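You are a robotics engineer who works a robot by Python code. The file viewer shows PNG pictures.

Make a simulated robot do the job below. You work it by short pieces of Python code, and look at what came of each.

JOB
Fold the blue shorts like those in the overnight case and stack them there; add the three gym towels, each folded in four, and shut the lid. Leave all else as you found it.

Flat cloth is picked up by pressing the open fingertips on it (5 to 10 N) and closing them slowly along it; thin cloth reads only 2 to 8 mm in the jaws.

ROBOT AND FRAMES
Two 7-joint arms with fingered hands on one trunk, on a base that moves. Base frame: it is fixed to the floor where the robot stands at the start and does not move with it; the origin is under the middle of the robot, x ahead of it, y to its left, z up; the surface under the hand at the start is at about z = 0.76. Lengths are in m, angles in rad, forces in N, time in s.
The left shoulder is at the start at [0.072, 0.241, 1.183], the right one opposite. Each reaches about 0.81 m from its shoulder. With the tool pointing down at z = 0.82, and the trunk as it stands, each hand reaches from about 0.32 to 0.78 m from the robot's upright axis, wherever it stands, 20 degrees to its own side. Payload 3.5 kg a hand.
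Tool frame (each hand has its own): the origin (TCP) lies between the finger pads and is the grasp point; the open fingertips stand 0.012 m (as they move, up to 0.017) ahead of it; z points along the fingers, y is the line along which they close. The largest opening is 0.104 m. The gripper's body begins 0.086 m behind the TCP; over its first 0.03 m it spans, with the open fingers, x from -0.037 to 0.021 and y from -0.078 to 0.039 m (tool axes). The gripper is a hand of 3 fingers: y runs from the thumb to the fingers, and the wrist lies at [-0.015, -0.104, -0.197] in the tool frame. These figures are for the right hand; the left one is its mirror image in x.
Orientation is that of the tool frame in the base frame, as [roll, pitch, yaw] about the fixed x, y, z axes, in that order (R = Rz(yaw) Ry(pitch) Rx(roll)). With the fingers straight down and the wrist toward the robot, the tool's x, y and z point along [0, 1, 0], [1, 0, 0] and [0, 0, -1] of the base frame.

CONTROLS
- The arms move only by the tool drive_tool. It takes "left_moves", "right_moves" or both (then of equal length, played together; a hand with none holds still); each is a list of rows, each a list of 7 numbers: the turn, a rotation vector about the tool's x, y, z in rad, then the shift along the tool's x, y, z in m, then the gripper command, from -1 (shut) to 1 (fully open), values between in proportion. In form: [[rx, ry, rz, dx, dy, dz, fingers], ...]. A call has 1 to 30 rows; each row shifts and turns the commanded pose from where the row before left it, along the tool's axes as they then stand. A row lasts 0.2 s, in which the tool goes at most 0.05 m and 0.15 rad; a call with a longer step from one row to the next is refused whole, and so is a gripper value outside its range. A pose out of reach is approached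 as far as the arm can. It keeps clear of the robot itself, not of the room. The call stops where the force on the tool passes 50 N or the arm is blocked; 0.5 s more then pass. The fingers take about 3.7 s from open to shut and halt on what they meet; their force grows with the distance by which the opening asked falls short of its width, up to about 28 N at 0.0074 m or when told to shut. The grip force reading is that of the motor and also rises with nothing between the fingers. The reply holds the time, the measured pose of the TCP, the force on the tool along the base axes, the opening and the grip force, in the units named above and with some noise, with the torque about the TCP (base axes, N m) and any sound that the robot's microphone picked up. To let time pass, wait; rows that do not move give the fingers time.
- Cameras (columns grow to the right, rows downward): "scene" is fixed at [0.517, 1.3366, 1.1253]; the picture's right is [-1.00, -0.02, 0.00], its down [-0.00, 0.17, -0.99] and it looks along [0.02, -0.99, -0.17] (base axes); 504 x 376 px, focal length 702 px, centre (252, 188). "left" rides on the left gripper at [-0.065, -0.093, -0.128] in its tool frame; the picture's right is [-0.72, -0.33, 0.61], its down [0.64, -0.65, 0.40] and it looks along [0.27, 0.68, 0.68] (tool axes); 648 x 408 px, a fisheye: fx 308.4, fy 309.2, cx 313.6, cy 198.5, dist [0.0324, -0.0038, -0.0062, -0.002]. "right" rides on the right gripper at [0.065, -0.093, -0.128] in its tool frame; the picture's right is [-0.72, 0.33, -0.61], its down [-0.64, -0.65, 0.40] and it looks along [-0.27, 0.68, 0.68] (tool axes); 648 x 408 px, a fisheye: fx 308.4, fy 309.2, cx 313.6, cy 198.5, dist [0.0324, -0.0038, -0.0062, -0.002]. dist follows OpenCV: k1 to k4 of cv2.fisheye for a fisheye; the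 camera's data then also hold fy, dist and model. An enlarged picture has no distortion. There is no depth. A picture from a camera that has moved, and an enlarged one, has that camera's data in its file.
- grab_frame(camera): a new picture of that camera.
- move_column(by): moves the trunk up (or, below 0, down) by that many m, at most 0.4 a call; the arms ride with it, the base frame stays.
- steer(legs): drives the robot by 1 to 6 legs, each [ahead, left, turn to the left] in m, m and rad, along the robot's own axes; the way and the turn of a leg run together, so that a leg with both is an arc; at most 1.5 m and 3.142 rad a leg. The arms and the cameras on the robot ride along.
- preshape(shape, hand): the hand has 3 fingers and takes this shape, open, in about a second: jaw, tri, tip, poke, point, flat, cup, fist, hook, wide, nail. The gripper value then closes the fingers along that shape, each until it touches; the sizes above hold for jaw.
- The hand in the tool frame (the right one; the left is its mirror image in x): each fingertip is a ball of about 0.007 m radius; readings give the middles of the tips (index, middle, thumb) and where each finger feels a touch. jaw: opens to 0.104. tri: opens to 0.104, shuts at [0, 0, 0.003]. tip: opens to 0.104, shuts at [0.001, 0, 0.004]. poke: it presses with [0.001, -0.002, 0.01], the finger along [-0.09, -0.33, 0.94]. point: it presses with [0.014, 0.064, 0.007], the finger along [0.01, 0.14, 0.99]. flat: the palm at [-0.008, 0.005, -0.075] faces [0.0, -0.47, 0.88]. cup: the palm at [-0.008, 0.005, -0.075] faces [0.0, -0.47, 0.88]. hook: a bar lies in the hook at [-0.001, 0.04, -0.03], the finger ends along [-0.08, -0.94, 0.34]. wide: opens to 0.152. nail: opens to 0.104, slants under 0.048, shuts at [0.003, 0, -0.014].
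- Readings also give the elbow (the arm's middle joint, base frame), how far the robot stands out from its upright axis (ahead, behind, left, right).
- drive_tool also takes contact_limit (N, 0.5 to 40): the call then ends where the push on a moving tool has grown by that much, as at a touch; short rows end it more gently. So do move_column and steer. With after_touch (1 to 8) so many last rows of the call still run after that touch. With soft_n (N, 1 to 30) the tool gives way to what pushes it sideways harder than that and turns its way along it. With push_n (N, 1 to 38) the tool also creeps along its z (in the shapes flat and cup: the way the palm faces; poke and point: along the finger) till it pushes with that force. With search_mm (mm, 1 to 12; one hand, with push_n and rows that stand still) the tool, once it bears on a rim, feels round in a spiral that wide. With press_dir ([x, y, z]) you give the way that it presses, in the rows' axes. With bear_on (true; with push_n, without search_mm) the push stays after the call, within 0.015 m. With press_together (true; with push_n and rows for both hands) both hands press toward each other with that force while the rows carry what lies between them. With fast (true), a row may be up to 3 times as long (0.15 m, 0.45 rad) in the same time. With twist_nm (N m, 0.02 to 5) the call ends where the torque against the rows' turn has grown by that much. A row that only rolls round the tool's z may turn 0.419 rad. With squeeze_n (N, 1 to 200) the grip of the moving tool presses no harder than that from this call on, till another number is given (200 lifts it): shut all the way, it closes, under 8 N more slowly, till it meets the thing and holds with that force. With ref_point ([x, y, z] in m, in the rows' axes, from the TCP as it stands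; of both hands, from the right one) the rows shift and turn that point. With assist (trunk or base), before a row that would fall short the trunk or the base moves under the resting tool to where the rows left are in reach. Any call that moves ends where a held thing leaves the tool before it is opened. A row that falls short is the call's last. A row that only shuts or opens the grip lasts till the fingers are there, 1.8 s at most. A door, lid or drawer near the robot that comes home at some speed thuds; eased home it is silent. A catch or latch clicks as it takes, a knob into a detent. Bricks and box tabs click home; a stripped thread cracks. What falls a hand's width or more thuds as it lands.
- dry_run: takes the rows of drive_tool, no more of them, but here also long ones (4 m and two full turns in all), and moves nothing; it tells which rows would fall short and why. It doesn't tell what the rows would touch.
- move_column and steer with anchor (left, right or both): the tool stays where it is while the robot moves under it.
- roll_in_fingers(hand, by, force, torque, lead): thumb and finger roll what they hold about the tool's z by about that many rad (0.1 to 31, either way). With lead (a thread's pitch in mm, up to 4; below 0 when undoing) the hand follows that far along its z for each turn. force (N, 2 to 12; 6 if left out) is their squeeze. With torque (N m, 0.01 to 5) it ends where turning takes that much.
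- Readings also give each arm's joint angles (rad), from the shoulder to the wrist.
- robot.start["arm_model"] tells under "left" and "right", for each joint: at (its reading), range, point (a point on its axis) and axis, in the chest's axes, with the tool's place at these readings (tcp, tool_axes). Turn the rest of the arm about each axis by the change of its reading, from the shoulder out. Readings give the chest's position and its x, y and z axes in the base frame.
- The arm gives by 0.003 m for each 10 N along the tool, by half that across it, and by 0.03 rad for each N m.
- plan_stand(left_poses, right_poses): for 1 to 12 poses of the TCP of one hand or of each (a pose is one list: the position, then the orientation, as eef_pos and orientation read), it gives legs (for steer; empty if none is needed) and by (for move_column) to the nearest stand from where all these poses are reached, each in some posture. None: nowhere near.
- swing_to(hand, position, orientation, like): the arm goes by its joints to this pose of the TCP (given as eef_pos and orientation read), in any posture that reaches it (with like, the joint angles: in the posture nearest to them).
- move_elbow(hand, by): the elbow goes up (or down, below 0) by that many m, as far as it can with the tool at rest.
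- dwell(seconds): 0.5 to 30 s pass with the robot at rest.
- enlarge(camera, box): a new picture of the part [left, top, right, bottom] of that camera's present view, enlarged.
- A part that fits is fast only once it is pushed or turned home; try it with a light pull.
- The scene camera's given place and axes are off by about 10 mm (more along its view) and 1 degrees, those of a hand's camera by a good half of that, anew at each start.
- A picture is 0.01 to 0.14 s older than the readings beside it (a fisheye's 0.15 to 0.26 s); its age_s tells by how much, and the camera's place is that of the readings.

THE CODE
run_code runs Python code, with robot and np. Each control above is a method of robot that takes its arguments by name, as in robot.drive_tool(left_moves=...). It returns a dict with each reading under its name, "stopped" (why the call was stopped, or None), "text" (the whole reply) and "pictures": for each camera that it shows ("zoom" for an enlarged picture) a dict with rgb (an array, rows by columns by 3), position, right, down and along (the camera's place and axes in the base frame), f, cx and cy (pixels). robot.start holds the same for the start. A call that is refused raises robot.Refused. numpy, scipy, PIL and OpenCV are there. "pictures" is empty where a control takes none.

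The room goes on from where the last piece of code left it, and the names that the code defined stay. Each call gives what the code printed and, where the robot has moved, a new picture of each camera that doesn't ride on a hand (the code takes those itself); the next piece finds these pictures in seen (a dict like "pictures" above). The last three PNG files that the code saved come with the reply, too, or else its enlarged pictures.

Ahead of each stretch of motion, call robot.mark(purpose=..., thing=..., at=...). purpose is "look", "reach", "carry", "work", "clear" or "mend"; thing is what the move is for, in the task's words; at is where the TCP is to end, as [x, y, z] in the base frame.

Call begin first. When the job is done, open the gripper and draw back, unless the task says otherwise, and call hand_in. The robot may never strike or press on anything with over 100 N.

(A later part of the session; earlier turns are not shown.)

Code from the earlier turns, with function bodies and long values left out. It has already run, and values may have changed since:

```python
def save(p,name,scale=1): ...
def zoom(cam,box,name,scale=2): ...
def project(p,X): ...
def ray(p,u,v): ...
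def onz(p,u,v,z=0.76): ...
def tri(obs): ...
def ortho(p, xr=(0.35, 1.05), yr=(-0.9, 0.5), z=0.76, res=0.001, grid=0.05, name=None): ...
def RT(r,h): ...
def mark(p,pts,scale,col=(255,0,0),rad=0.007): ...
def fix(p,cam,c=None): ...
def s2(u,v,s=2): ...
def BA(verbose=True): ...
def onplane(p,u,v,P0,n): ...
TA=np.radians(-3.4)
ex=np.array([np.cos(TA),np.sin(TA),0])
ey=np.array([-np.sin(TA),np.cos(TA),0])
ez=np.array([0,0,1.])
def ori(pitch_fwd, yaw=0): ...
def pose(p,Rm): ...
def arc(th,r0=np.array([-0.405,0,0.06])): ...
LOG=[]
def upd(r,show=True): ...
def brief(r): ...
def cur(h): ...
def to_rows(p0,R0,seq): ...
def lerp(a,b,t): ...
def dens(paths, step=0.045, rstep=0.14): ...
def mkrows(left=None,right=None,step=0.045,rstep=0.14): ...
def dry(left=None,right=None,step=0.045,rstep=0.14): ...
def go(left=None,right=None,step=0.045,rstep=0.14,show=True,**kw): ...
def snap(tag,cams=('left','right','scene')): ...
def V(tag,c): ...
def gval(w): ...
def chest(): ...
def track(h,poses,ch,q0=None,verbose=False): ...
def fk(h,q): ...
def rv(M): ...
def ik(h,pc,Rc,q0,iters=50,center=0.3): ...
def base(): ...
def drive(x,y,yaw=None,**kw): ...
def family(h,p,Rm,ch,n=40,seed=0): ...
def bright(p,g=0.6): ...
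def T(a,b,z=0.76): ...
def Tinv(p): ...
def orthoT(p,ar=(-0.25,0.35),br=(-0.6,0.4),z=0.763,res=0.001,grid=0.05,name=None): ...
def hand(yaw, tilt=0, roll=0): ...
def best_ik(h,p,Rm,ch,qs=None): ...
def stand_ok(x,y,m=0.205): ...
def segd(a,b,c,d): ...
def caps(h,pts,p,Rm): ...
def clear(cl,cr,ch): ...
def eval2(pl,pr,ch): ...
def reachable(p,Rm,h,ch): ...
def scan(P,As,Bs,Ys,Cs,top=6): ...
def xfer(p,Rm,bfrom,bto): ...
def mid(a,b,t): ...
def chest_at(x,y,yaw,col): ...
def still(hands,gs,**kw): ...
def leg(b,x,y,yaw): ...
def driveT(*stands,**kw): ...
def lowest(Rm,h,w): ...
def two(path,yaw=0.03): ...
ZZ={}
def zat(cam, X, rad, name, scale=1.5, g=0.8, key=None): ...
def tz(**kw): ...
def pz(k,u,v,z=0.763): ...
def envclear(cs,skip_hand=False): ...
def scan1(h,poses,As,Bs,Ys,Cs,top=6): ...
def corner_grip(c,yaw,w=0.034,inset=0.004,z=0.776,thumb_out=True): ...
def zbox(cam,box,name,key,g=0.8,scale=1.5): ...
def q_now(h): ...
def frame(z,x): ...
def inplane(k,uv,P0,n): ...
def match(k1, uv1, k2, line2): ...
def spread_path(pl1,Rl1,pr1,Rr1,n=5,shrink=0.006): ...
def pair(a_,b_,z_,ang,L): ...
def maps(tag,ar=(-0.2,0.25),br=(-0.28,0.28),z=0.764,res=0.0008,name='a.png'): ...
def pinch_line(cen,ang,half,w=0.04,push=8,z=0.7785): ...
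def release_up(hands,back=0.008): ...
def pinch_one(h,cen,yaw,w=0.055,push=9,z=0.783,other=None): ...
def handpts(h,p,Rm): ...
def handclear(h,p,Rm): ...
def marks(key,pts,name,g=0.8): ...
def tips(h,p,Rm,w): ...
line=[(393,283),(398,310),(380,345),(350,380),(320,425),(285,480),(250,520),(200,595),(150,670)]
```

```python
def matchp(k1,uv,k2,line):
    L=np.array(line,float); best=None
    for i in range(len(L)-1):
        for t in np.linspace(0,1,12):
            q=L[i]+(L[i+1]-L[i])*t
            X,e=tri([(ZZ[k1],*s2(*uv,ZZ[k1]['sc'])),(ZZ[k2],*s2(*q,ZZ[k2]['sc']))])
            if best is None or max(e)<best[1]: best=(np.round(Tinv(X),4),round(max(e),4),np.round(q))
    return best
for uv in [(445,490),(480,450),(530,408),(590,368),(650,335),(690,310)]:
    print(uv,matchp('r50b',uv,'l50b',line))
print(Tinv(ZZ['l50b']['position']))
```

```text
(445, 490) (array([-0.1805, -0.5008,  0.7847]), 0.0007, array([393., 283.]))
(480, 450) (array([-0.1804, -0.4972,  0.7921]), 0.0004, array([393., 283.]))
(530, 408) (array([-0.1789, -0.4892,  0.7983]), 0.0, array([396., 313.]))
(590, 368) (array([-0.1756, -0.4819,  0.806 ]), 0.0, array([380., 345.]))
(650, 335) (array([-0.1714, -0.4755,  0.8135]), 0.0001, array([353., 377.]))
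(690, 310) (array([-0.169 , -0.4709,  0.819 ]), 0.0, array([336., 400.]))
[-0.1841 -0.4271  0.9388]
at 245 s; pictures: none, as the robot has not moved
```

```python
def Tv(v): return v[0]*ex+v[1]*ey+v[2]*ez
def unit(v): v=np.array(v,float); return v/np.linalg.norm(v)
tip=np.array([-0.180,-0.504,0.7776]); u_=unit([0.004,0.020,0.027]); v_=unit([0.0184,0.010,-0.0146])
yv=unit([0.82,-0.52,0.22]); vz=unit(v_-yv*(v_@yv)); vx=np.cross(yv,vz)
for dl in (0.2,0.4,0.6):
    zz=np.cos(dl)*vz-np.sin(dl)*vx; xx=np.cross(yv,zz)
    RO=np.column_stack([Tv(xx),Tv(yv),Tv(zz)]); PO=T(*(tip+0.021*u_+0.015*v_))-0.002*RO[:,1]
    print(dl,'z',zz.round(2),'x',xx.round(2),Tinv(PO),handclear('right',PO,RO),[Tinv(q).round(3) for q in tips('right',PO,RO,0.03)])
    print(scan1('right',[(PO,RO),(PO-0.06*RO[:,2],RO)],[-0.56,-0.62,-0.68],[-0.45,-0.35,-0.25,-0.15],[-0.3,0,0.3],[0.05,-0.05],top=8))
```

```text
0.2 z [ 0.47  0.41 -0.78] x [0.32 0.75 0.58] [-0.1684 -0.4847  0.7853] (np.float64(0.013), 7) [array([-0.146, -0.49 ,  0.791]), array([-0.152, -0.503,  0.781]), array([-0.186, -0.471,  0.778])]
[(0.41, -0.56, -0.15, 0.0, 0.05, 0.41, 0.08), (0.41, -0.56, -0.15, -0.3, 0.05, 0.53, 0.08), (0.41, -0.56, -0.25, -0.3, 0.05, 0.41, 0.08), (0.41, -0.56, -0.35, -0.3, 0.05, 0.42, 0.08), (0.41, -0.62, -0.15, 0.0, 0.05, 0.52, 0.08), (0.41, -0.62, -0.15, -0.3, 0.05, 0.69, 0.08), (0.41, -0.62, -0.25, -0.3, 0.05, 0.57, 0.08), (0.41, -0.62, -0.35, -0.3, 0.05, 0.5, 0.08)]
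0.4 z [ 0.4   0.25 -0.88] x [0.41 0.82 0.41] [-0.1684 -0.4847  0.7853] (np.float64(0.021), 7) [array([-0.146, -0.49 ,  0.789]), array([-0.153, -0.504,  0.782]), array([-0.186, -0.472,  0.778])]
[(0.4, -0.56, -0.15, -0.3, 0.05, 0.42, 0.08), (0.4, -0.56, -0.35, -0.3, 0.05, 0.4, 0.08), (0.4, -0.56, -0.45, 0.0, 0.05, 0.4, 0.08), (0.4, -0.62, -0.15, 0.0, 0.05, 0.4, 0.08), (0.4, -0.62, -0.15, -0.3, 0.05, 0.59, 0.08), (0.4, -0.62, -0.25, -0.3, 0.05, 0.52, 0.08), (0.4, -0.62, -0.35, -0.3, 0.05, 0.5, 0.08), (0.4, -0.62, -0.45, 0.0, 0.05, 0.47, 0.08)]
0.6 z [ 0.31  0.08 -0.95] x [0.48 0.85 0.23] [-0.1684 -0.4847  0.7853] (np.float64(0.034), 7) [array([-0.146, -0.491,  0.788]), array([-0.154, -0.505,  0.784]), array([-0.186, -0.472,  0.777])]
[(0.41, -0.56, -0.35, -0.3, 0.05, 0.46, 0.08), (0.41, -0.56, -0.45, 0.0, 0.05, 0.44, 0.08), (0.41, -0.62, -0.15, -0.3, 0.05, 0.57, 0.08), (0.41, -0.62, -0.25, -0.3, 0.05, 0.55, 0.08), (0.41, -0.62, -0.35, 0.0, 0.05, 0.41, 0.08), (0.41, -0.62, -0.35, -0.3, 0.05, 0.46, 0.08), (0.41, -0.62, -0.45, 0.0, 0.05, 0.42, 0.08), (0.41, -0.68, -0.15, 0.0, 0.05, 0.53, 0.08)]
at 245 s; pictures: none, as the robot has not moved
```

```python
dl=0.35; zz=np.cos(dl)*vz-np.sin(dl)*vx; xx=np.cross(yv,zz)
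RO=np.column_stack([Tv(xx),Tv(yv),Tv(zz)]); PO=T(*(tip+0.021*u_+0.015*v_))-0.002*RO[:,1]
ch=chest_at(*T(-0.62,-0.30)[:2],TA-0.15,0.05); b_=best_ik('right',PO,RO,ch); print(b_[0],b_[1].round(2),Tinv(b_[2][3]))
WL=[(T(-0.087,-0.46,0.89),hand(-1.25,0.05),gval(0.015)),(T(-0.08,-0.36,0.97),hand(-1.2,0.2),gval(0.03)),(T(-0.07,-0.27,1.0),hand(-1.15,0.35),gval(0.035))]
WR=[(T(-0.08,-0.76,1.0),hand(1.0,0.4),gval(0.036)),(T(-0.07,-0.73,0.99),hand(0.5,0.3),gval(0.034)),(T(-0.06,-0.69,0.98),hand(0.1,0.25),gval(0.032))]
t=dry(left=WL,right=WR)
if t.startswith('every'):
    robot.mark(purpose='mend',thing='orange gym towel',at=list(PO))
    go(left=WL,right=WR,step=0.04)
    driveT((-0.62,-0.30,-0.15))
    Wr=[(PO-0.10*RO[:,2]+0.02*ez,RO,gval(0.032)),(PO-0.055*RO[:,2],)]
    dry(right=Wr+[(PO,)])
    print([handclear('right',*mid(cur('right'),Wr[0][:2],t)) for t in np.linspace(0,1,6)])
```

```text
0.6744079666366711 [ 0.04  0.27 -0.55  1.84 -0.43 -0.82  1.36] [-0.5971 -0.6142  0.938 ]
10 rows: right hand would fall short: row 9, 10 (row 9: joint 4 at its end (1 is at the shoulder); short by 0.014 m and 0.14 rad; the last pose is in reach with the trunk moved by 0.05 m; with assist the robot looks for a place from which the rows are in reach)
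left fingertips at the last pose, as now bent (base frame): [[0.564, -0.325, 0.997], [0.583, -0.319, 0.997], [0.573, -0.32, 1.0]]
right fingertips at the last pose, as now bent (base frame): [[0.583, -0.733, 0.983], [0.584, -0.75, 0.983], [0.53, -0.741, 0.97]]
at 245 s; pictures: scene
```

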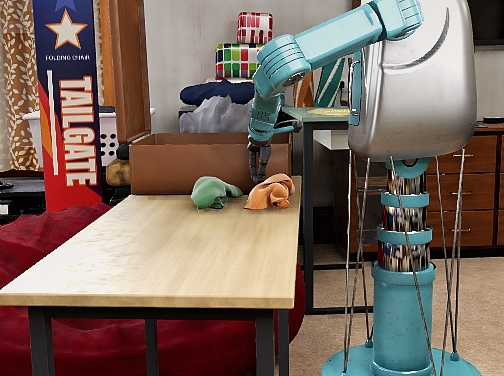

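```python
WR=[(T(-0.07,-0.76,1.0),hand(1.0,0.4),gval(0.036)),(T(-0.04,-0.72,0.99),hand(0.6,0.3),gval(0.034)),(T(-0.02,-0.66,0.98),hand(0.2,0.25),gval(0.032))]
t=dry(left=WL,right=WR)
if t.startswith('every'):
    robot.mark(purpose='mend',thing='orange gym towel',at=list(PO))
    go(left=WL,right=WR,step=0.04)
    driveT((-0.62,-0.30,-0.15))
    Wr=[(PO-0.10*RO[:,2]+0.02*ez,RO,gval(0.032)),(PO-0.055*RO[:,2],)]
    dry(right=Wr+[(PO,)])
    print([handclear('right',*mid(cur('right'),Wr[0][:2],t)) for t in np.linspace(0,1,6)])
```

```text
9 rows: every row is in reach
left fingertips at the last pose, as now bent (base frame): [[0.565, -0.325, 0.997], [0.584, -0.319, 0.997], [0.573, -0.32, 1.0]]
right fingertips at the last pose, as now bent (base frame): [[0.624, -0.702, 0.983], [0.626, -0.719, 0.983], [0.572, -0.716, 0.97]]
t=247.7 stopped=None
 l p=[0.5709, -0.32, 1.0] o=[2.791, 0.0, 0.361] F=[-0.5, 0.2, -0.6] w=0.0348 g=0.0 q=[1.57, 1.42, -1.75, 2.1, 2.22, -0.53, -1.0]
 r p=[0.598, -0.7122, 0.9802] o=[2.889, 0.0, 1.714] F=[0.9, -0.4, 0.7] w=0.0319 g=0.0 q=[0.92, 0.94, -1.1, 2.38, 0.36, -1.33, 1.12]
 left joints allow a turn about the tool's z of: [2.967, -0.175] | right joints allow a turn about the tool's z of: [0.698, -4.189]
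t=249.8 stopped=None
 l p=[0.4698, -0.1884, 1.0001] o=[2.792, -0.002, 0.203] F=[-0.1, 0.4, 0.0] w=0.0350 g=0.0 q=[1.57, 1.42, -1.75, 2.1, 2.22, -0.53, -0.99]
 r p=[0.4348, -0.5795, 0.9798] o=[2.889, -0.002, 1.556] F=[0.9, -0.4, 0.3] w=0.0323 g=0.0 q=[0.92, 0.94, -1.1, 2.38, 0.35, -1.33, 1.13]
 base T [-0.6153 -0.3033] -0.1516588054321928 hands T [-0.1789 -0.1449  1.0001] [-0.1907 -0.5374  0.9798]
9 rows: every row is in reach
right fingertips at the last pose, as now bent (base frame): [[0.483, -0.536, 0.79], [0.475, -0.549, 0.782], [0.443, -0.514, 0.778]]
[(np.float64(0.11), 8), (np.float64(0.092), 8), (np.float64(0.074), 8), (np.float64(0.057), 8), (np.float64(0.041), 8), (np.float64(0.029), 8)]
at 250 s; pictures: scene
```

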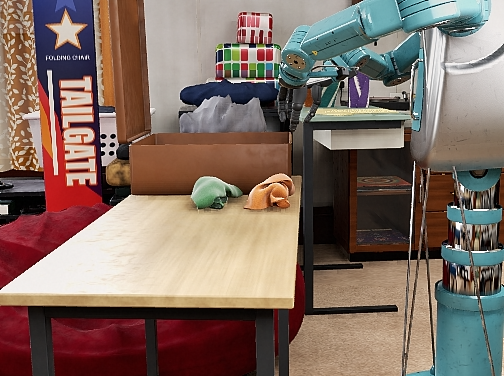

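```python
snap(51); zat('right',T(-0.165,-0.485,0.785),0.06,'a.png',key='r51')
robot.mark(purpose='reach',thing='orange gym towel',at=list(PO))
go(right=Wr,step=0.035)
snap(52); zat('right',T(-0.165,-0.485,0.785),0.06,'b.png',key='r52')
marks('r52',tips('right',PO,RO,0.032)+[PO],'b.png')
zat('left',T(-0.165,-0.485,0.80),0.08,'c.png',key='l52')
```

```text
t=252.1 stopped=None
 l p=[0.4698, -0.1884, 1.0001] o=[2.792, 0.0, 0.202] F=[-0.5, 0.2, -0.4] w=0.0350 g=0.1 q=[1.57, 1.42, -1.75, 2.1, 2.22, -0.53, -0.99]
 r p=[0.4369, -0.5437, 0.8333] o=[2.89, -0.474, 1.064] F=[0.1, -1.1, 1.0] w=0.0323 g=0.0 q=[0.43, 0.7, -1.1, 2.06, -0.34, -1.15, 1.88]
 right joints allow a turn about the tool's z of: [1.571, -5.934]
at 252 s; pictures: scene, a.png, b.png, c.png
```

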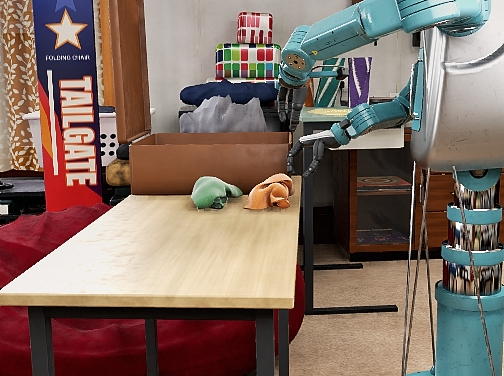

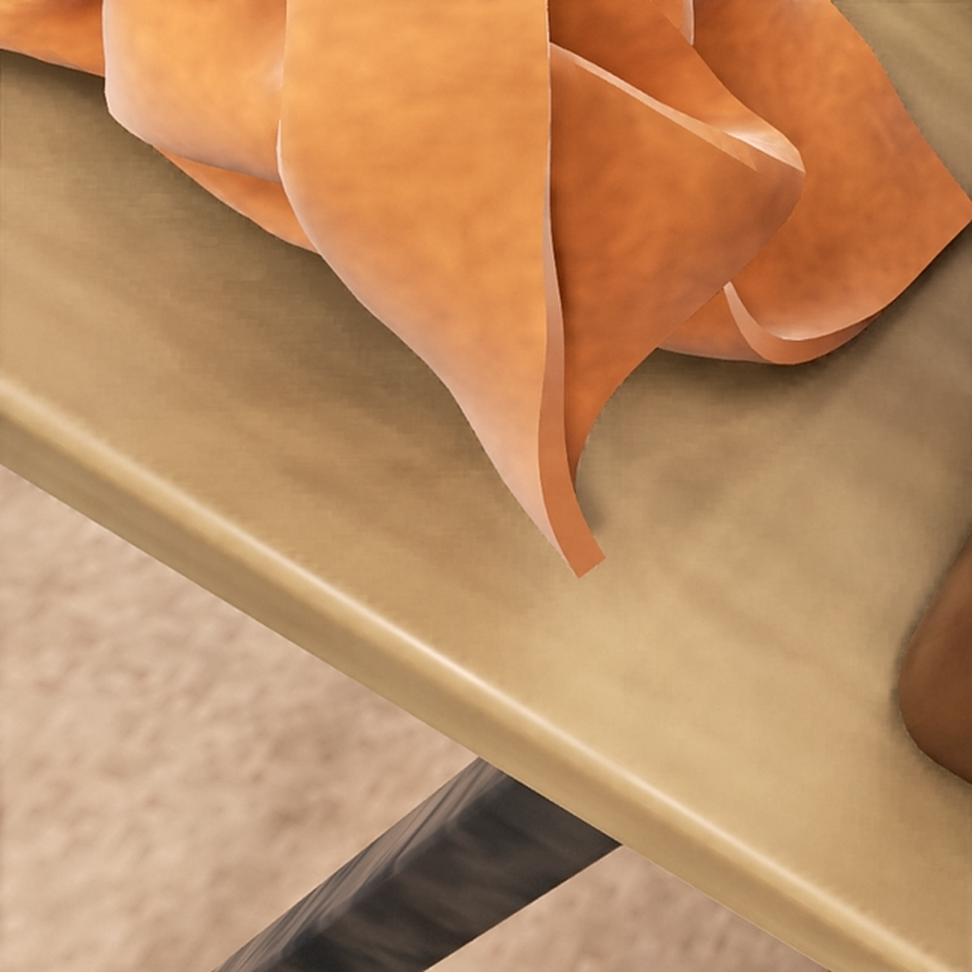

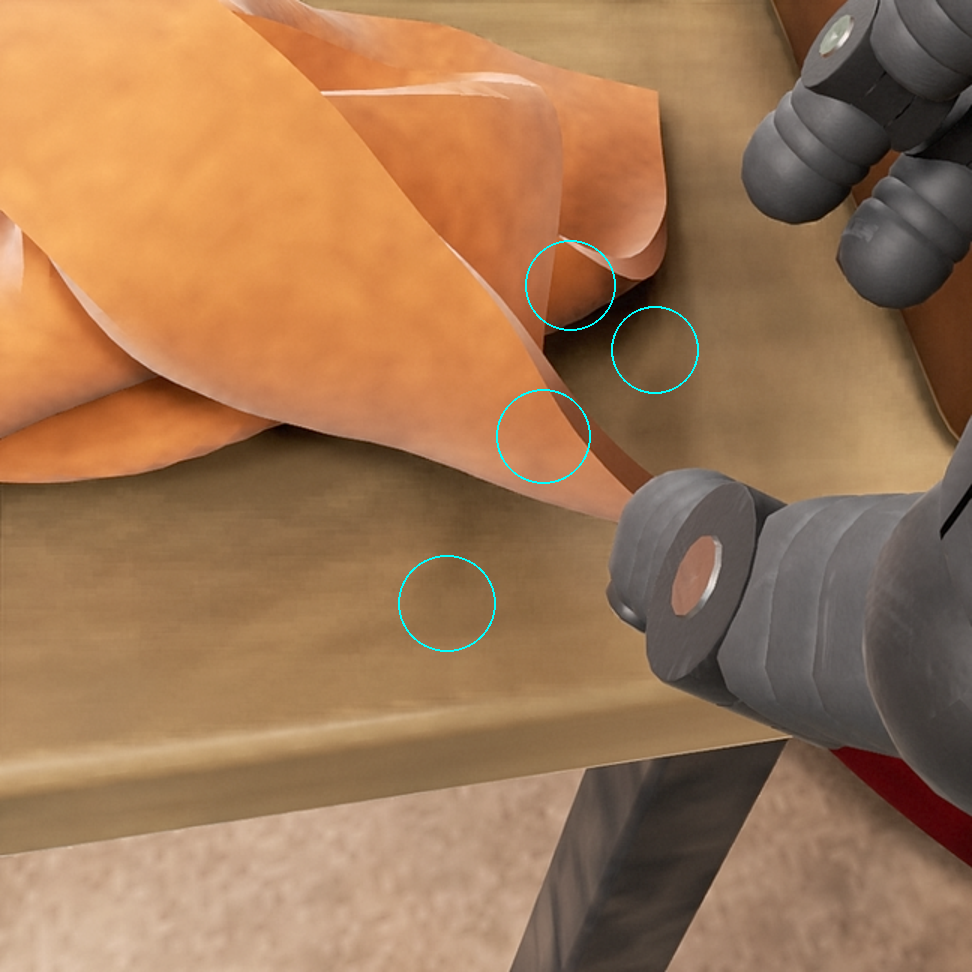

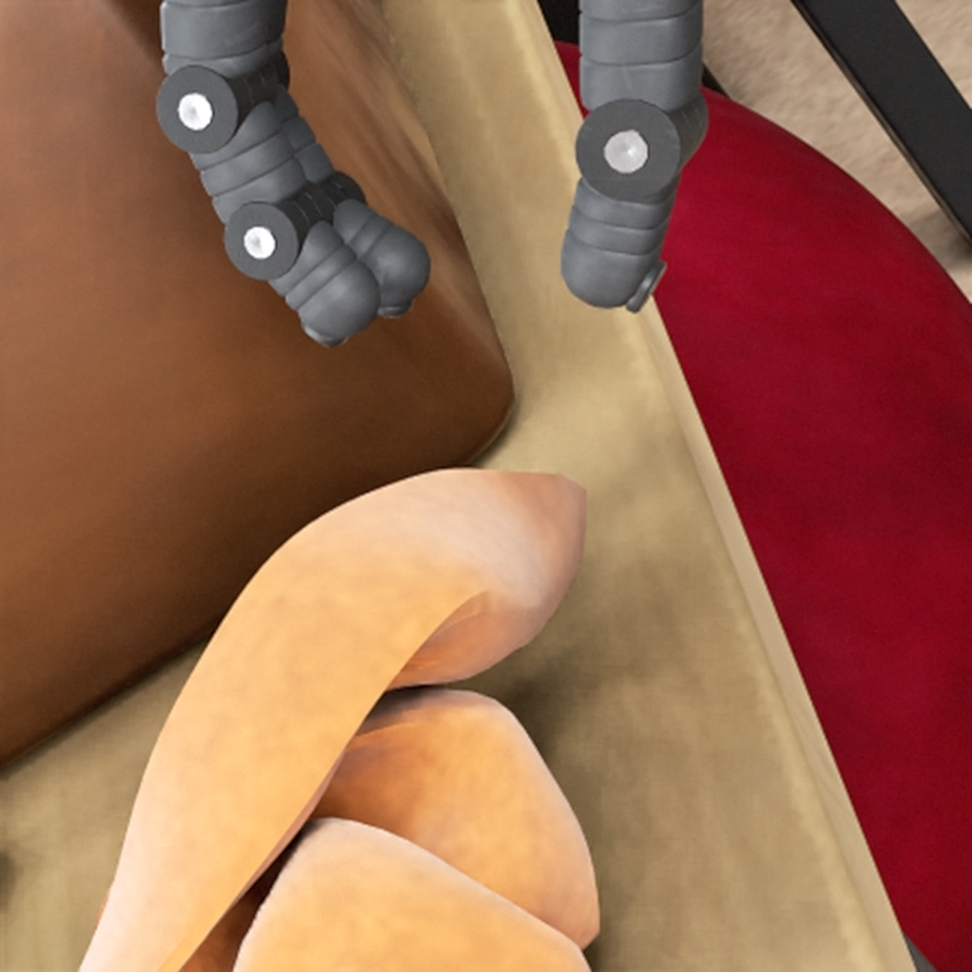

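```python
X,e=tz(r51=(592,567),l52=(585,490)); print(X,e)
dd=Tv(X-tip) if e<0.003 and np.linalg.norm(X-tip)<0.008 else np.zeros(3)
PO2=PO+dd-0.002*RO[:,1]
robot.mark(purpose='reach',thing='orange gym towel',at=list(PO2))
go(right=[(PO2-0.02*RO[:,2]-0.003*RO[:,1],),(PO2,)],step=[0.02,0.012],show=False)
zat('right',PO2,0.05,'a.png',key='r53')
r=still(['right'],[-1,-1]); print([x for x in r['text'].split('\n') if 'right_fingertips' in x or 'touch' in x])
zat('right',PO2,0.05,'b.png',key='r53b')
zat('left',PO2,0.07,'c.png',key='l53')
```

```text
[-0.1798 -0.5025  0.7779] 0.0004
t=255.5 stopped=None
 l p=[0.4698, -0.1884, 1.0001] o=[2.792, 0.0, 0.202] F=[0.0, 0.1, -0.3] w=0.0350 g=0.0 q=[1.57, 1.42, -1.75, 2.1, 2.22, -0.53, -0.99]
 r p=[0.4582, -0.5253, 0.7852] o=[2.89, -0.474, 1.064] F=[0.3, -0.8, 0.1] w=0.0000 g=27.9 q=[0.44, 0.58, -1.14, 1.82, -0.42, -1.05, 1.94]
 right joints allow a turn about the tool's z of: [2.618, -5.934]
['right_fingertips: [[0.0058, 0.0042, 0.0055], [-0.0107, 0.0022, 0.0034], [0.0006, -0.0079, 0.0034]]']
at 256 s; pictures: scene, a.png, b.png, c.png
```

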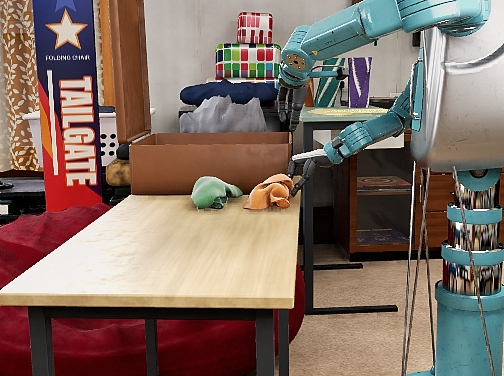

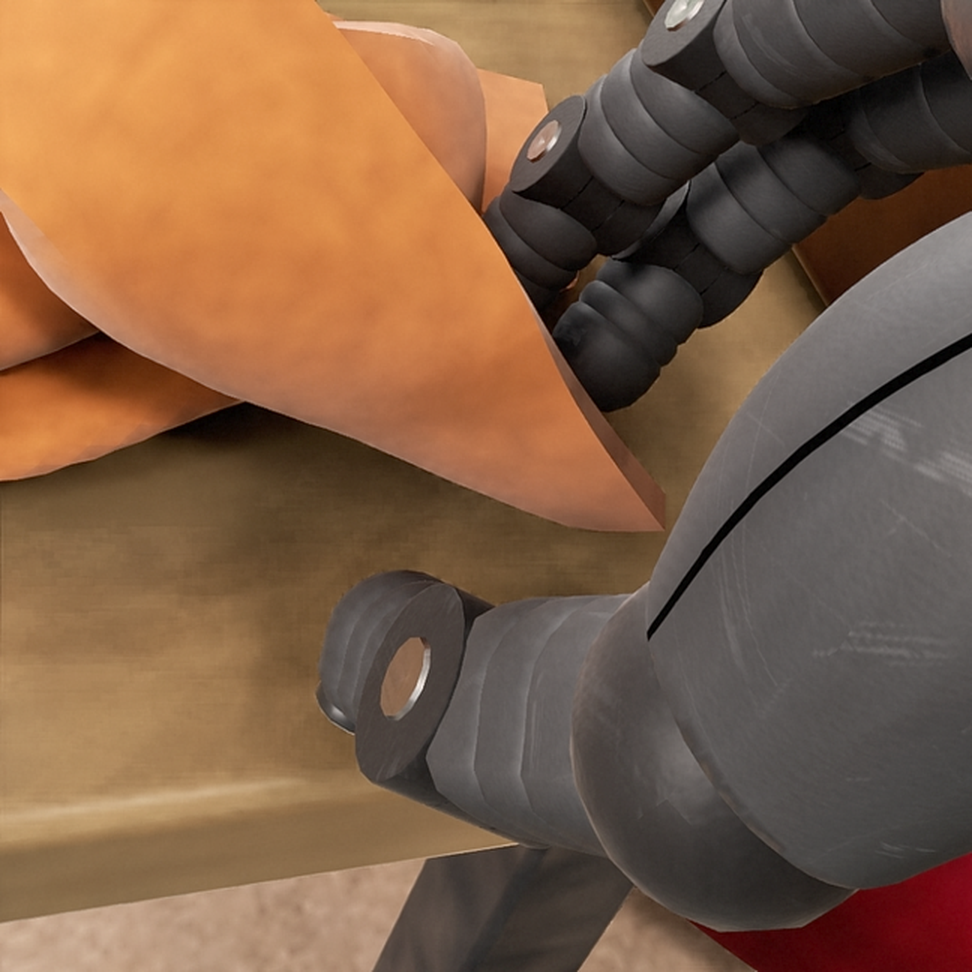

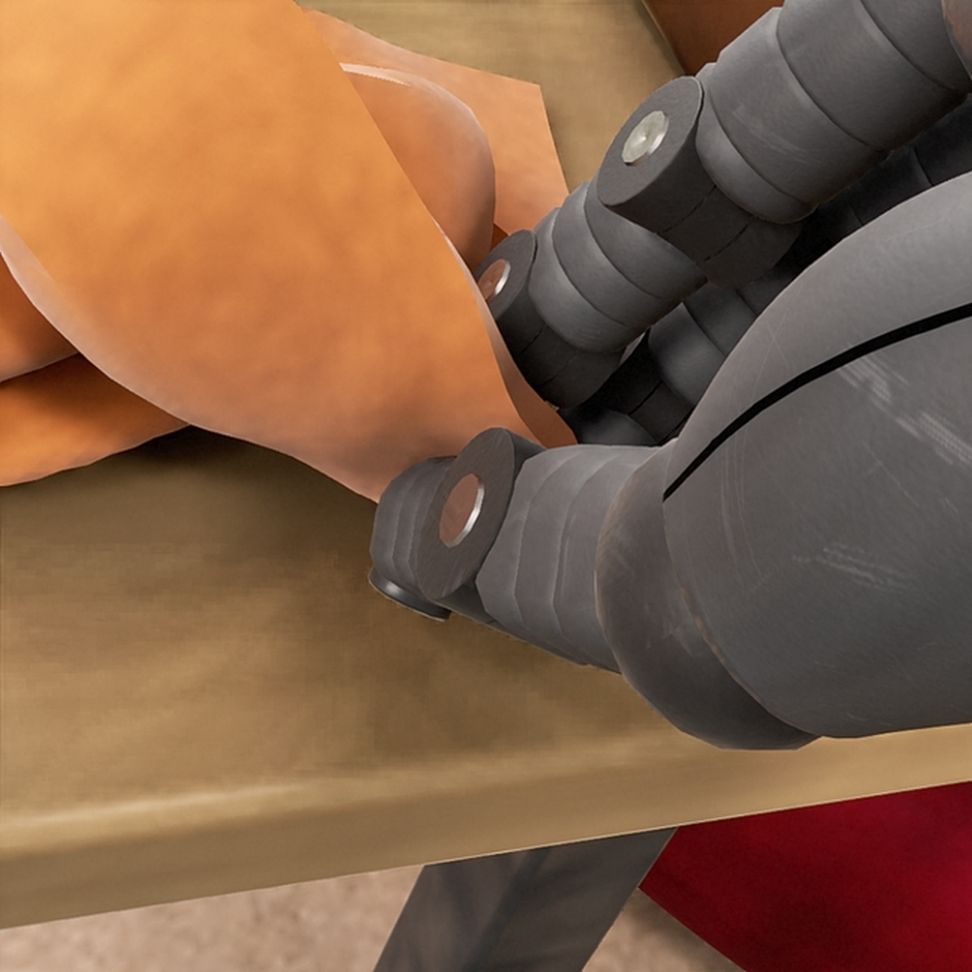

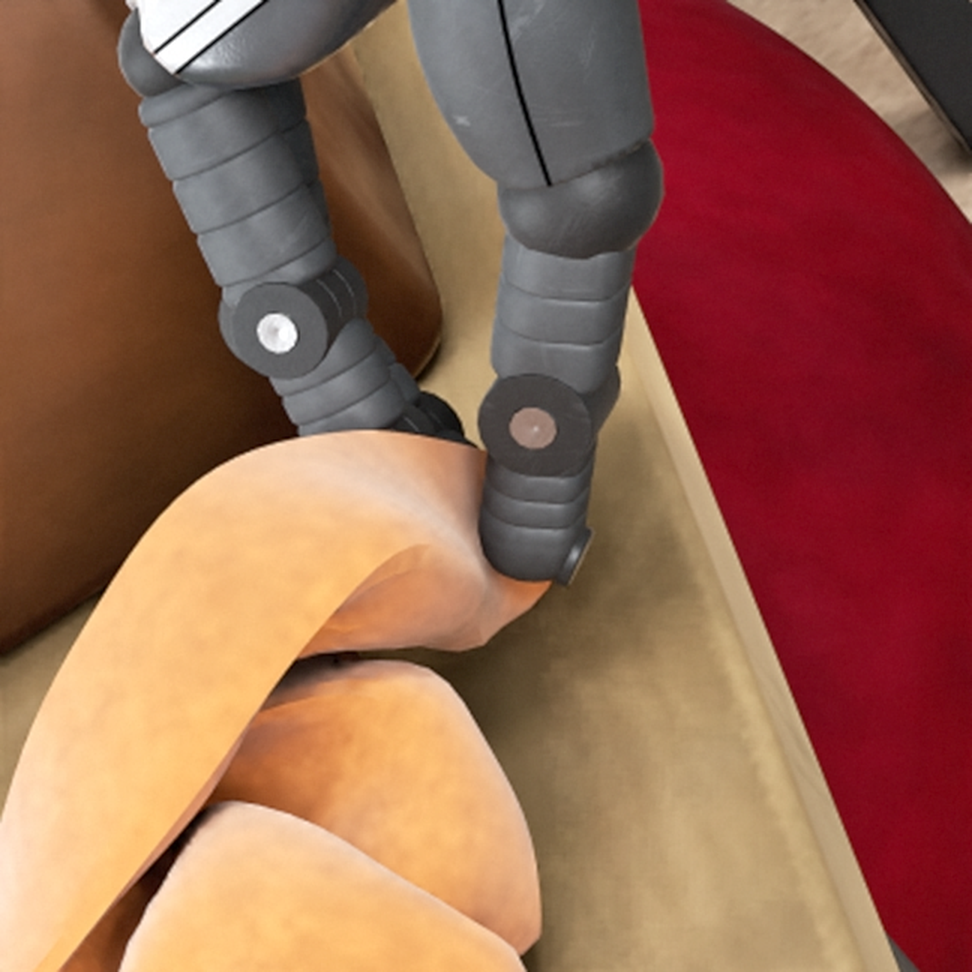

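```python
p,Rm=cur('right')
WR=[(p+0.025*ez+0.004*ex,),(T(-0.15,-0.47,0.88),hand(-0.45,0.2,0.3)),(T(-0.13,-0.45,1.03),hand(-0.25,0.2,0.0)),(T(-0.13,-0.43,1.21),hand(-0.1,0.3,-0.2))]
t=dry(right=WR)
if t.startswith('every'):
    robot.mark(purpose='carry',thing='orange gym towel',at=list(WR[-1][0]))
    r=go(right=WR,step=[0.0125,0.025,0.035,0.04])
    snap(54)
    if not r['stopped']:
        zat('scene',T(-0.13,-0.42,1.0),0.25,'a.png',key='s54')
        zat('left',T(-0.13,-0.42,1.0),0.25,'b.png',key='l54')
        zat('right',T(-0.13,-0.42,1.12),0.15,'c.png',key='r54')
```

```text
12 rows: every row is in reach
right fingertips at the last pose, as now bent (base frame): [[0.509, -0.472, 1.205], [0.503, -0.487, 1.208], [0.496, -0.475, 1.203]]
t=259.3 stopped=None
 l p=[0.47, -0.1885, 0.9998] o=[2.792, 0.0, 0.202] F=[0.0, 0.3, -1.0] w=0.0350 g=0.0 q=[1.57, 1.42, -1.75, 2.1, 2.22, -0.53, -0.99]
 r p=[0.502, -0.4766, 1.2092] o=[2.843, 0.189, 1.354] F=[0.9, -0.8, -0.1] w=0.0000 g=28.6 q=[1.74, 0.27, -1.18, 1.94, 0.74, -2.01, 1.2]
 right joints allow a turn about the tool's z of: [2.094, -2.967]
at 261 s; pictures: scene, a.png, b.png, c.png
```

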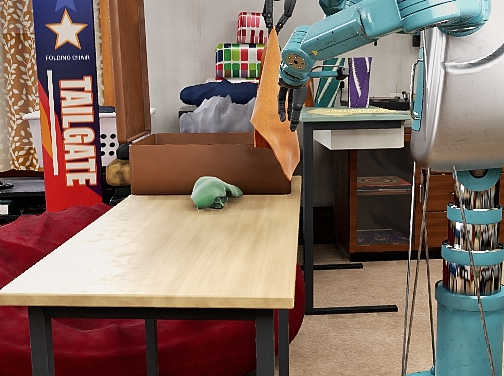

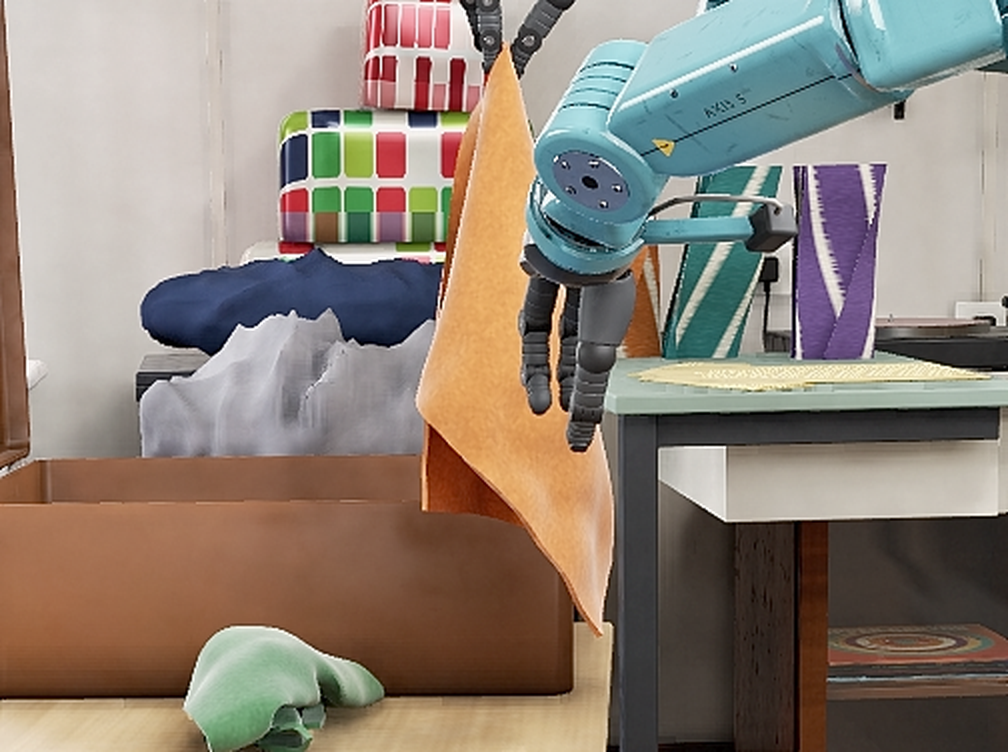

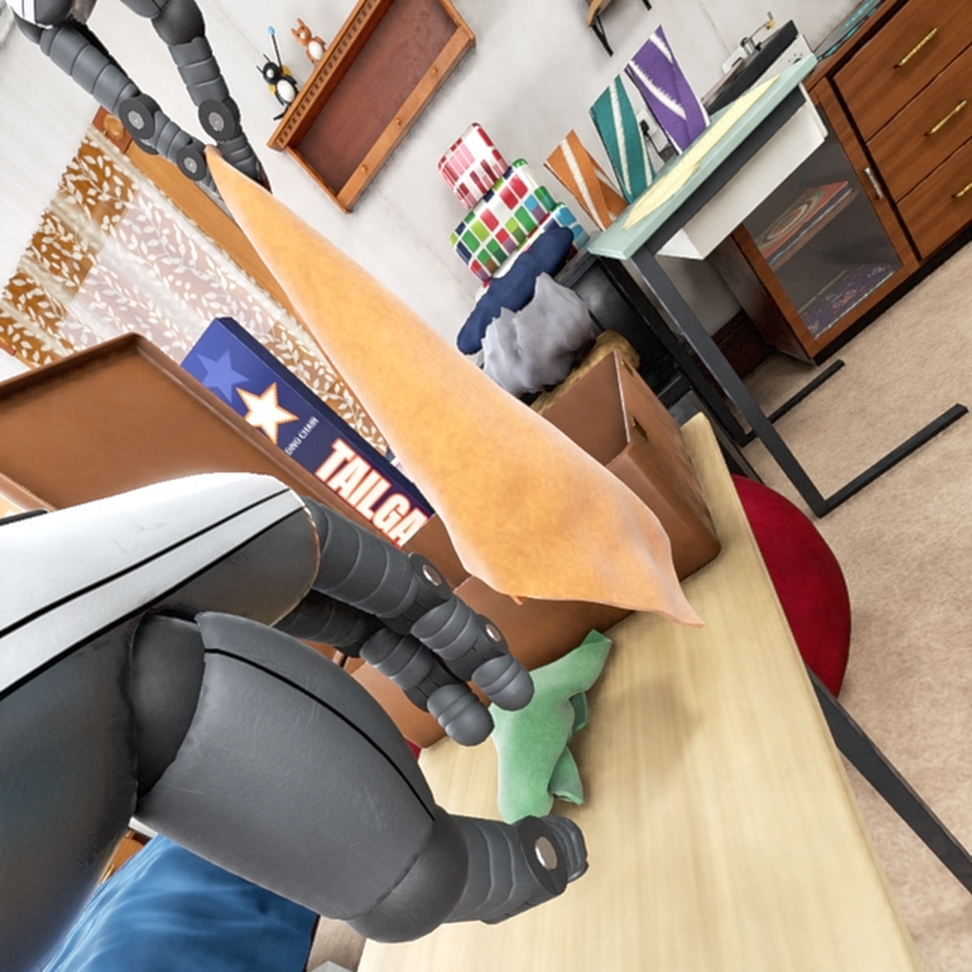

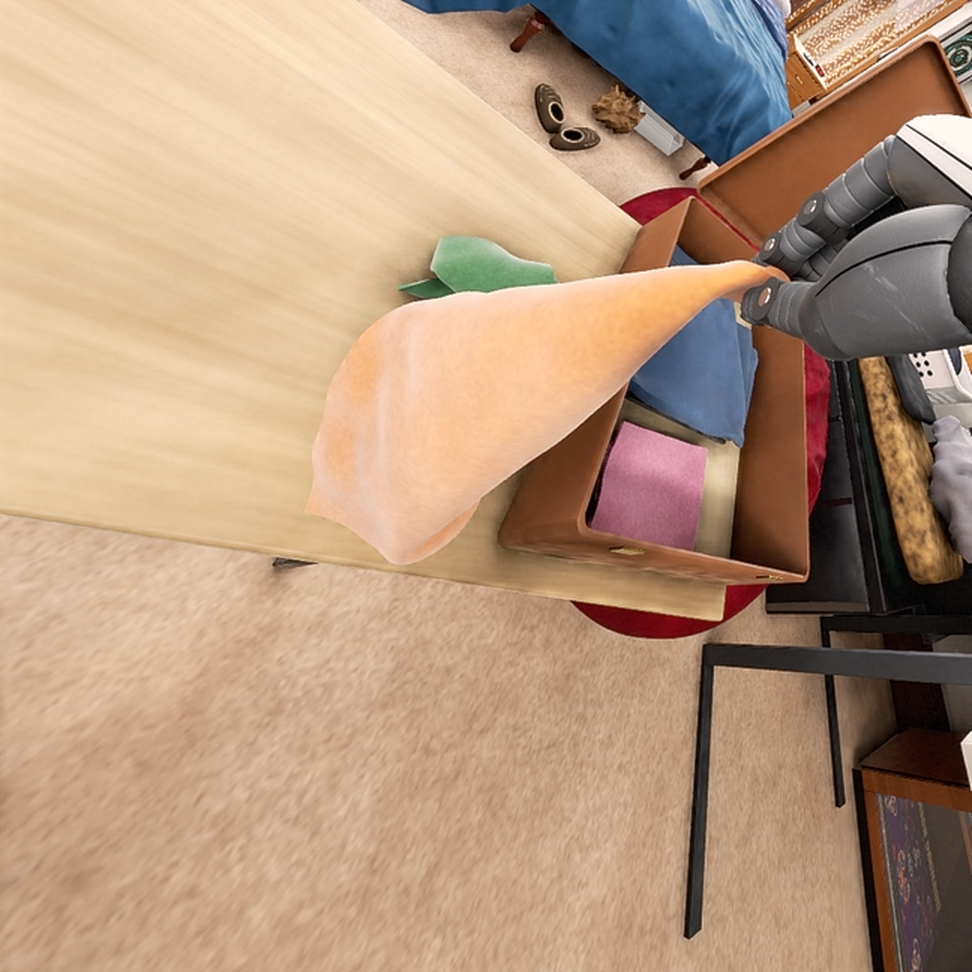

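```python
robot.mark(purpose='carry',thing='orange gym towel',at=list(T(0.02,-0.07,1.21)))
driveT((-0.48,-0.02,0))
snap(55); p=cur('right')[0]
zat('scene',p-0.2*ez,0.22,'a.png',key='s55')
zat('left',p-0.23*ez,0.2,'b.png',key='l55')
zat('right',p-0.2*ez,0.2,'c.png',key='r55')
```

```text
t=263.5 stopped=None
 l p=[0.5983, 0.1552, 0.9998] o=[2.792, 0.0, 0.358] F=[0.1, 0.2, -0.4] w=0.0350 g=0.1 q=[1.57, 1.42, -1.75, 2.1, 2.22, -0.53, -0.99]
 r p=[0.6749, -0.1241, 1.2096] o=[2.837, 0.193, 1.509] F=[1.3, -0.5, 0.2] w=0.0000 g=27.9 q=[1.74, 0.27, -1.18, 1.94, 0.74, -2.01, 1.19]
 base T [-0.4762 -0.0204] 0.0053411945678072045 hands T [-0.071   0.2057  0.9998] [ 0.022  -0.0685  1.2096]
at 265 s; pictures: scene, a.png, b.png, c.png
```

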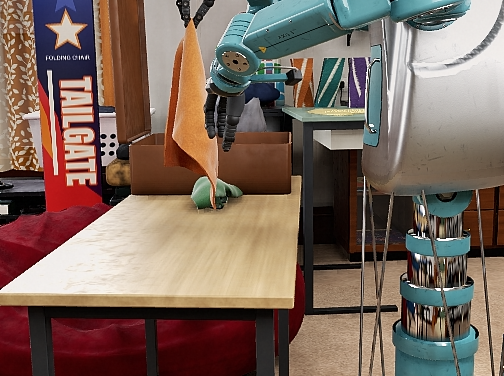

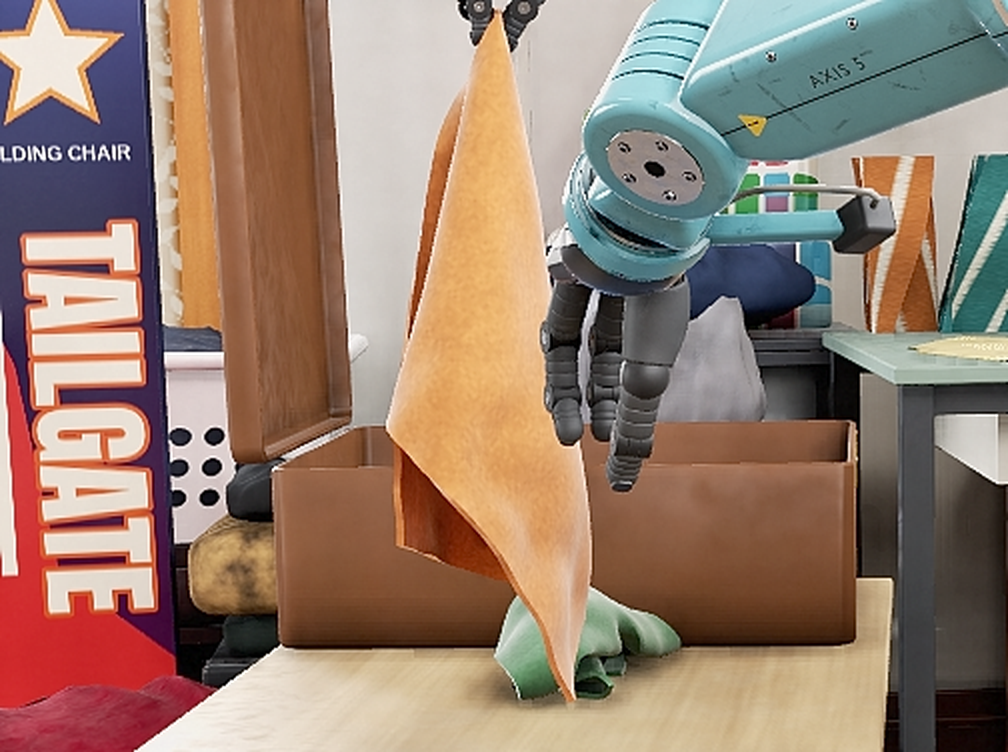

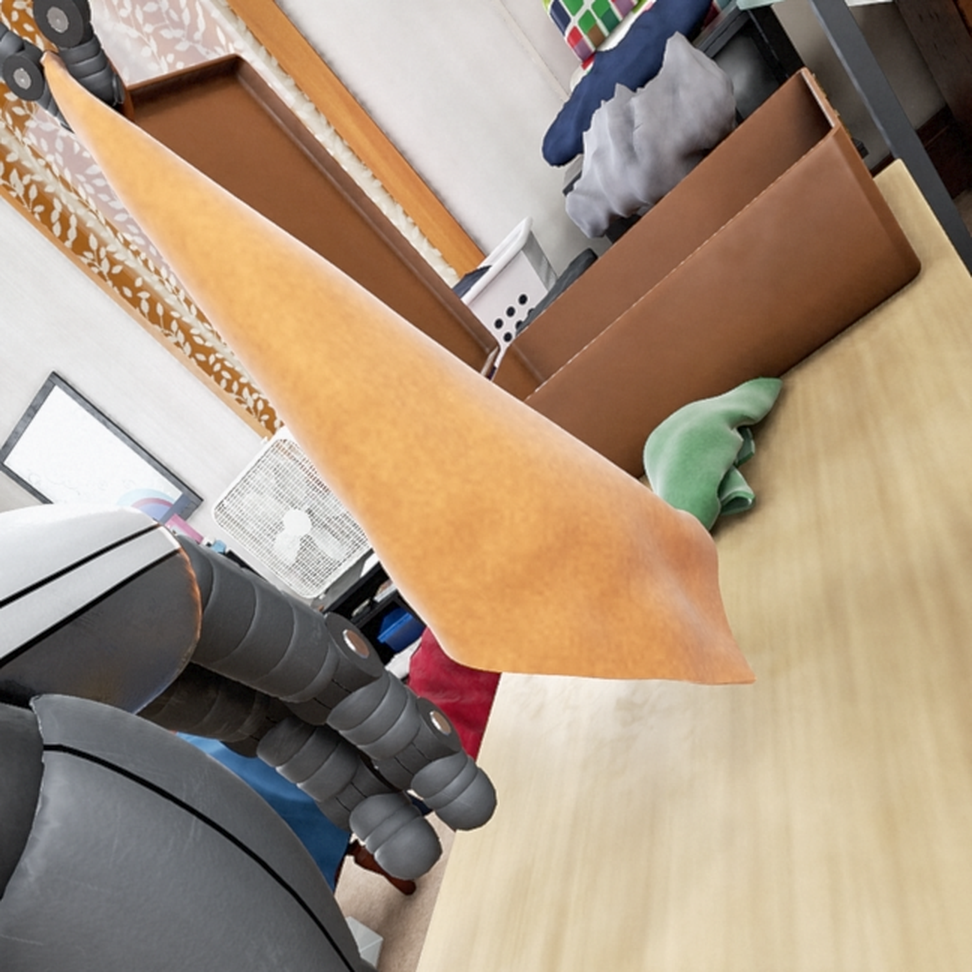

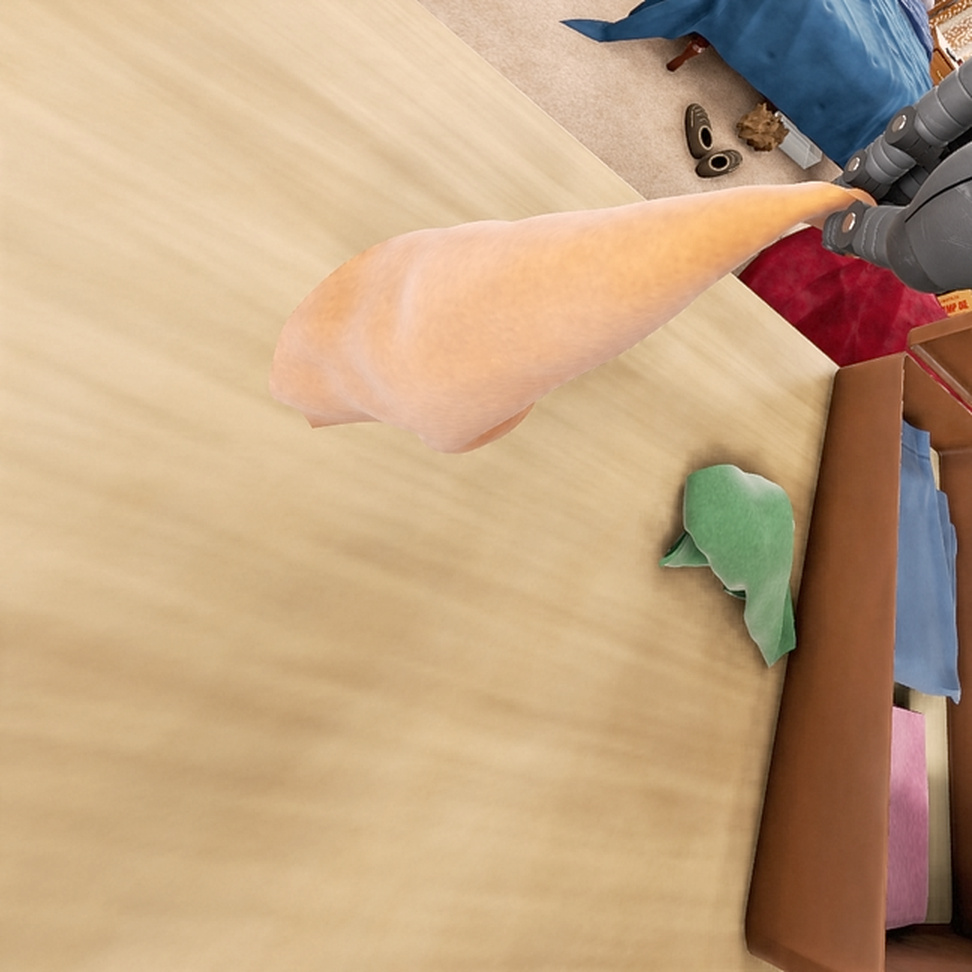

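```python
print(tz(s55=(387,427),l55=(452,660)),tz(s55=(570,700),l55=(752,682)))
WR=[(T(0.022,-0.08,1.21),hand(0.5,0.3,-0.2)),(T(0.022,-0.10,1.21),hand(1.1,0.3,-0.2))]
WL=[(T(-0.06,0.17,1.03),hand(-0.6,0.25,-0.4),gval(0.036)),(T(-0.04,0.12,1.05),hand(-0.1,0.15,-0.8),gval(0.036))]
t=dry(left=WL,right=WR)
if t.startswith('every'):
    robot.mark(purpose='reach',thing='orange gym towel',at=list(T(-0.03,-0.03,0.99)))
    go(left=WL,right=WR,step=0.04,rstep=0.12)
    snap(56); p=cur('right')[0]
    zat('scene',p-0.2*ez,0.22,'a.png',key='s56')
    zat('left',p-0.23*ez,0.17,'b.png',key='l56')
    zat('right',p-0.2*ez,0.17,'c.png',key='r56')
```

```text
(array([ 0.0673, -0.0011,  0.9697]), 0.0223) (array([-0.0166, -0.0635,  0.817 ]), 0.006)
10 rows: every row is in reach
left fingertips at the last pose, as now bent (base frame): [[0.646, 0.057, 1.055], [0.65, 0.068, 1.043], [0.6, 0.069, 1.044]]
right fingertips at the last pose, as now bent (base frame): [[0.67, -0.148, 1.205], [0.683, -0.16, 1.208], [0.669, -0.16, 1.204]]
t=272.1 stopped=None
 l p=[0.6241, 0.0675, 1.0504] o=[2.924, 0.782, 1.256] F=[0.2, 1.6, -0.5] w=0.0354 g=0.1 q=[1.49, 1.29, -1.66, 2.3, 0.78, -0.39, 1.57]
 r p=[0.673, -0.1562, 1.21] o=[2.836, 0.188, 2.55] F=[0.2, -0.8, 0.7] w=0.0000 g=28.2 q=[1.6, 0.76, -1.01, 1.95, 1.44, -1.14, 0.07]
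 left joints allow a turn about the tool's z of: [6.283, -2.967] | right joints allow a turn about the tool's z of: [3.316, -2.967]
at 274 s; pictures: scene, a.png, b.png, c.png
```

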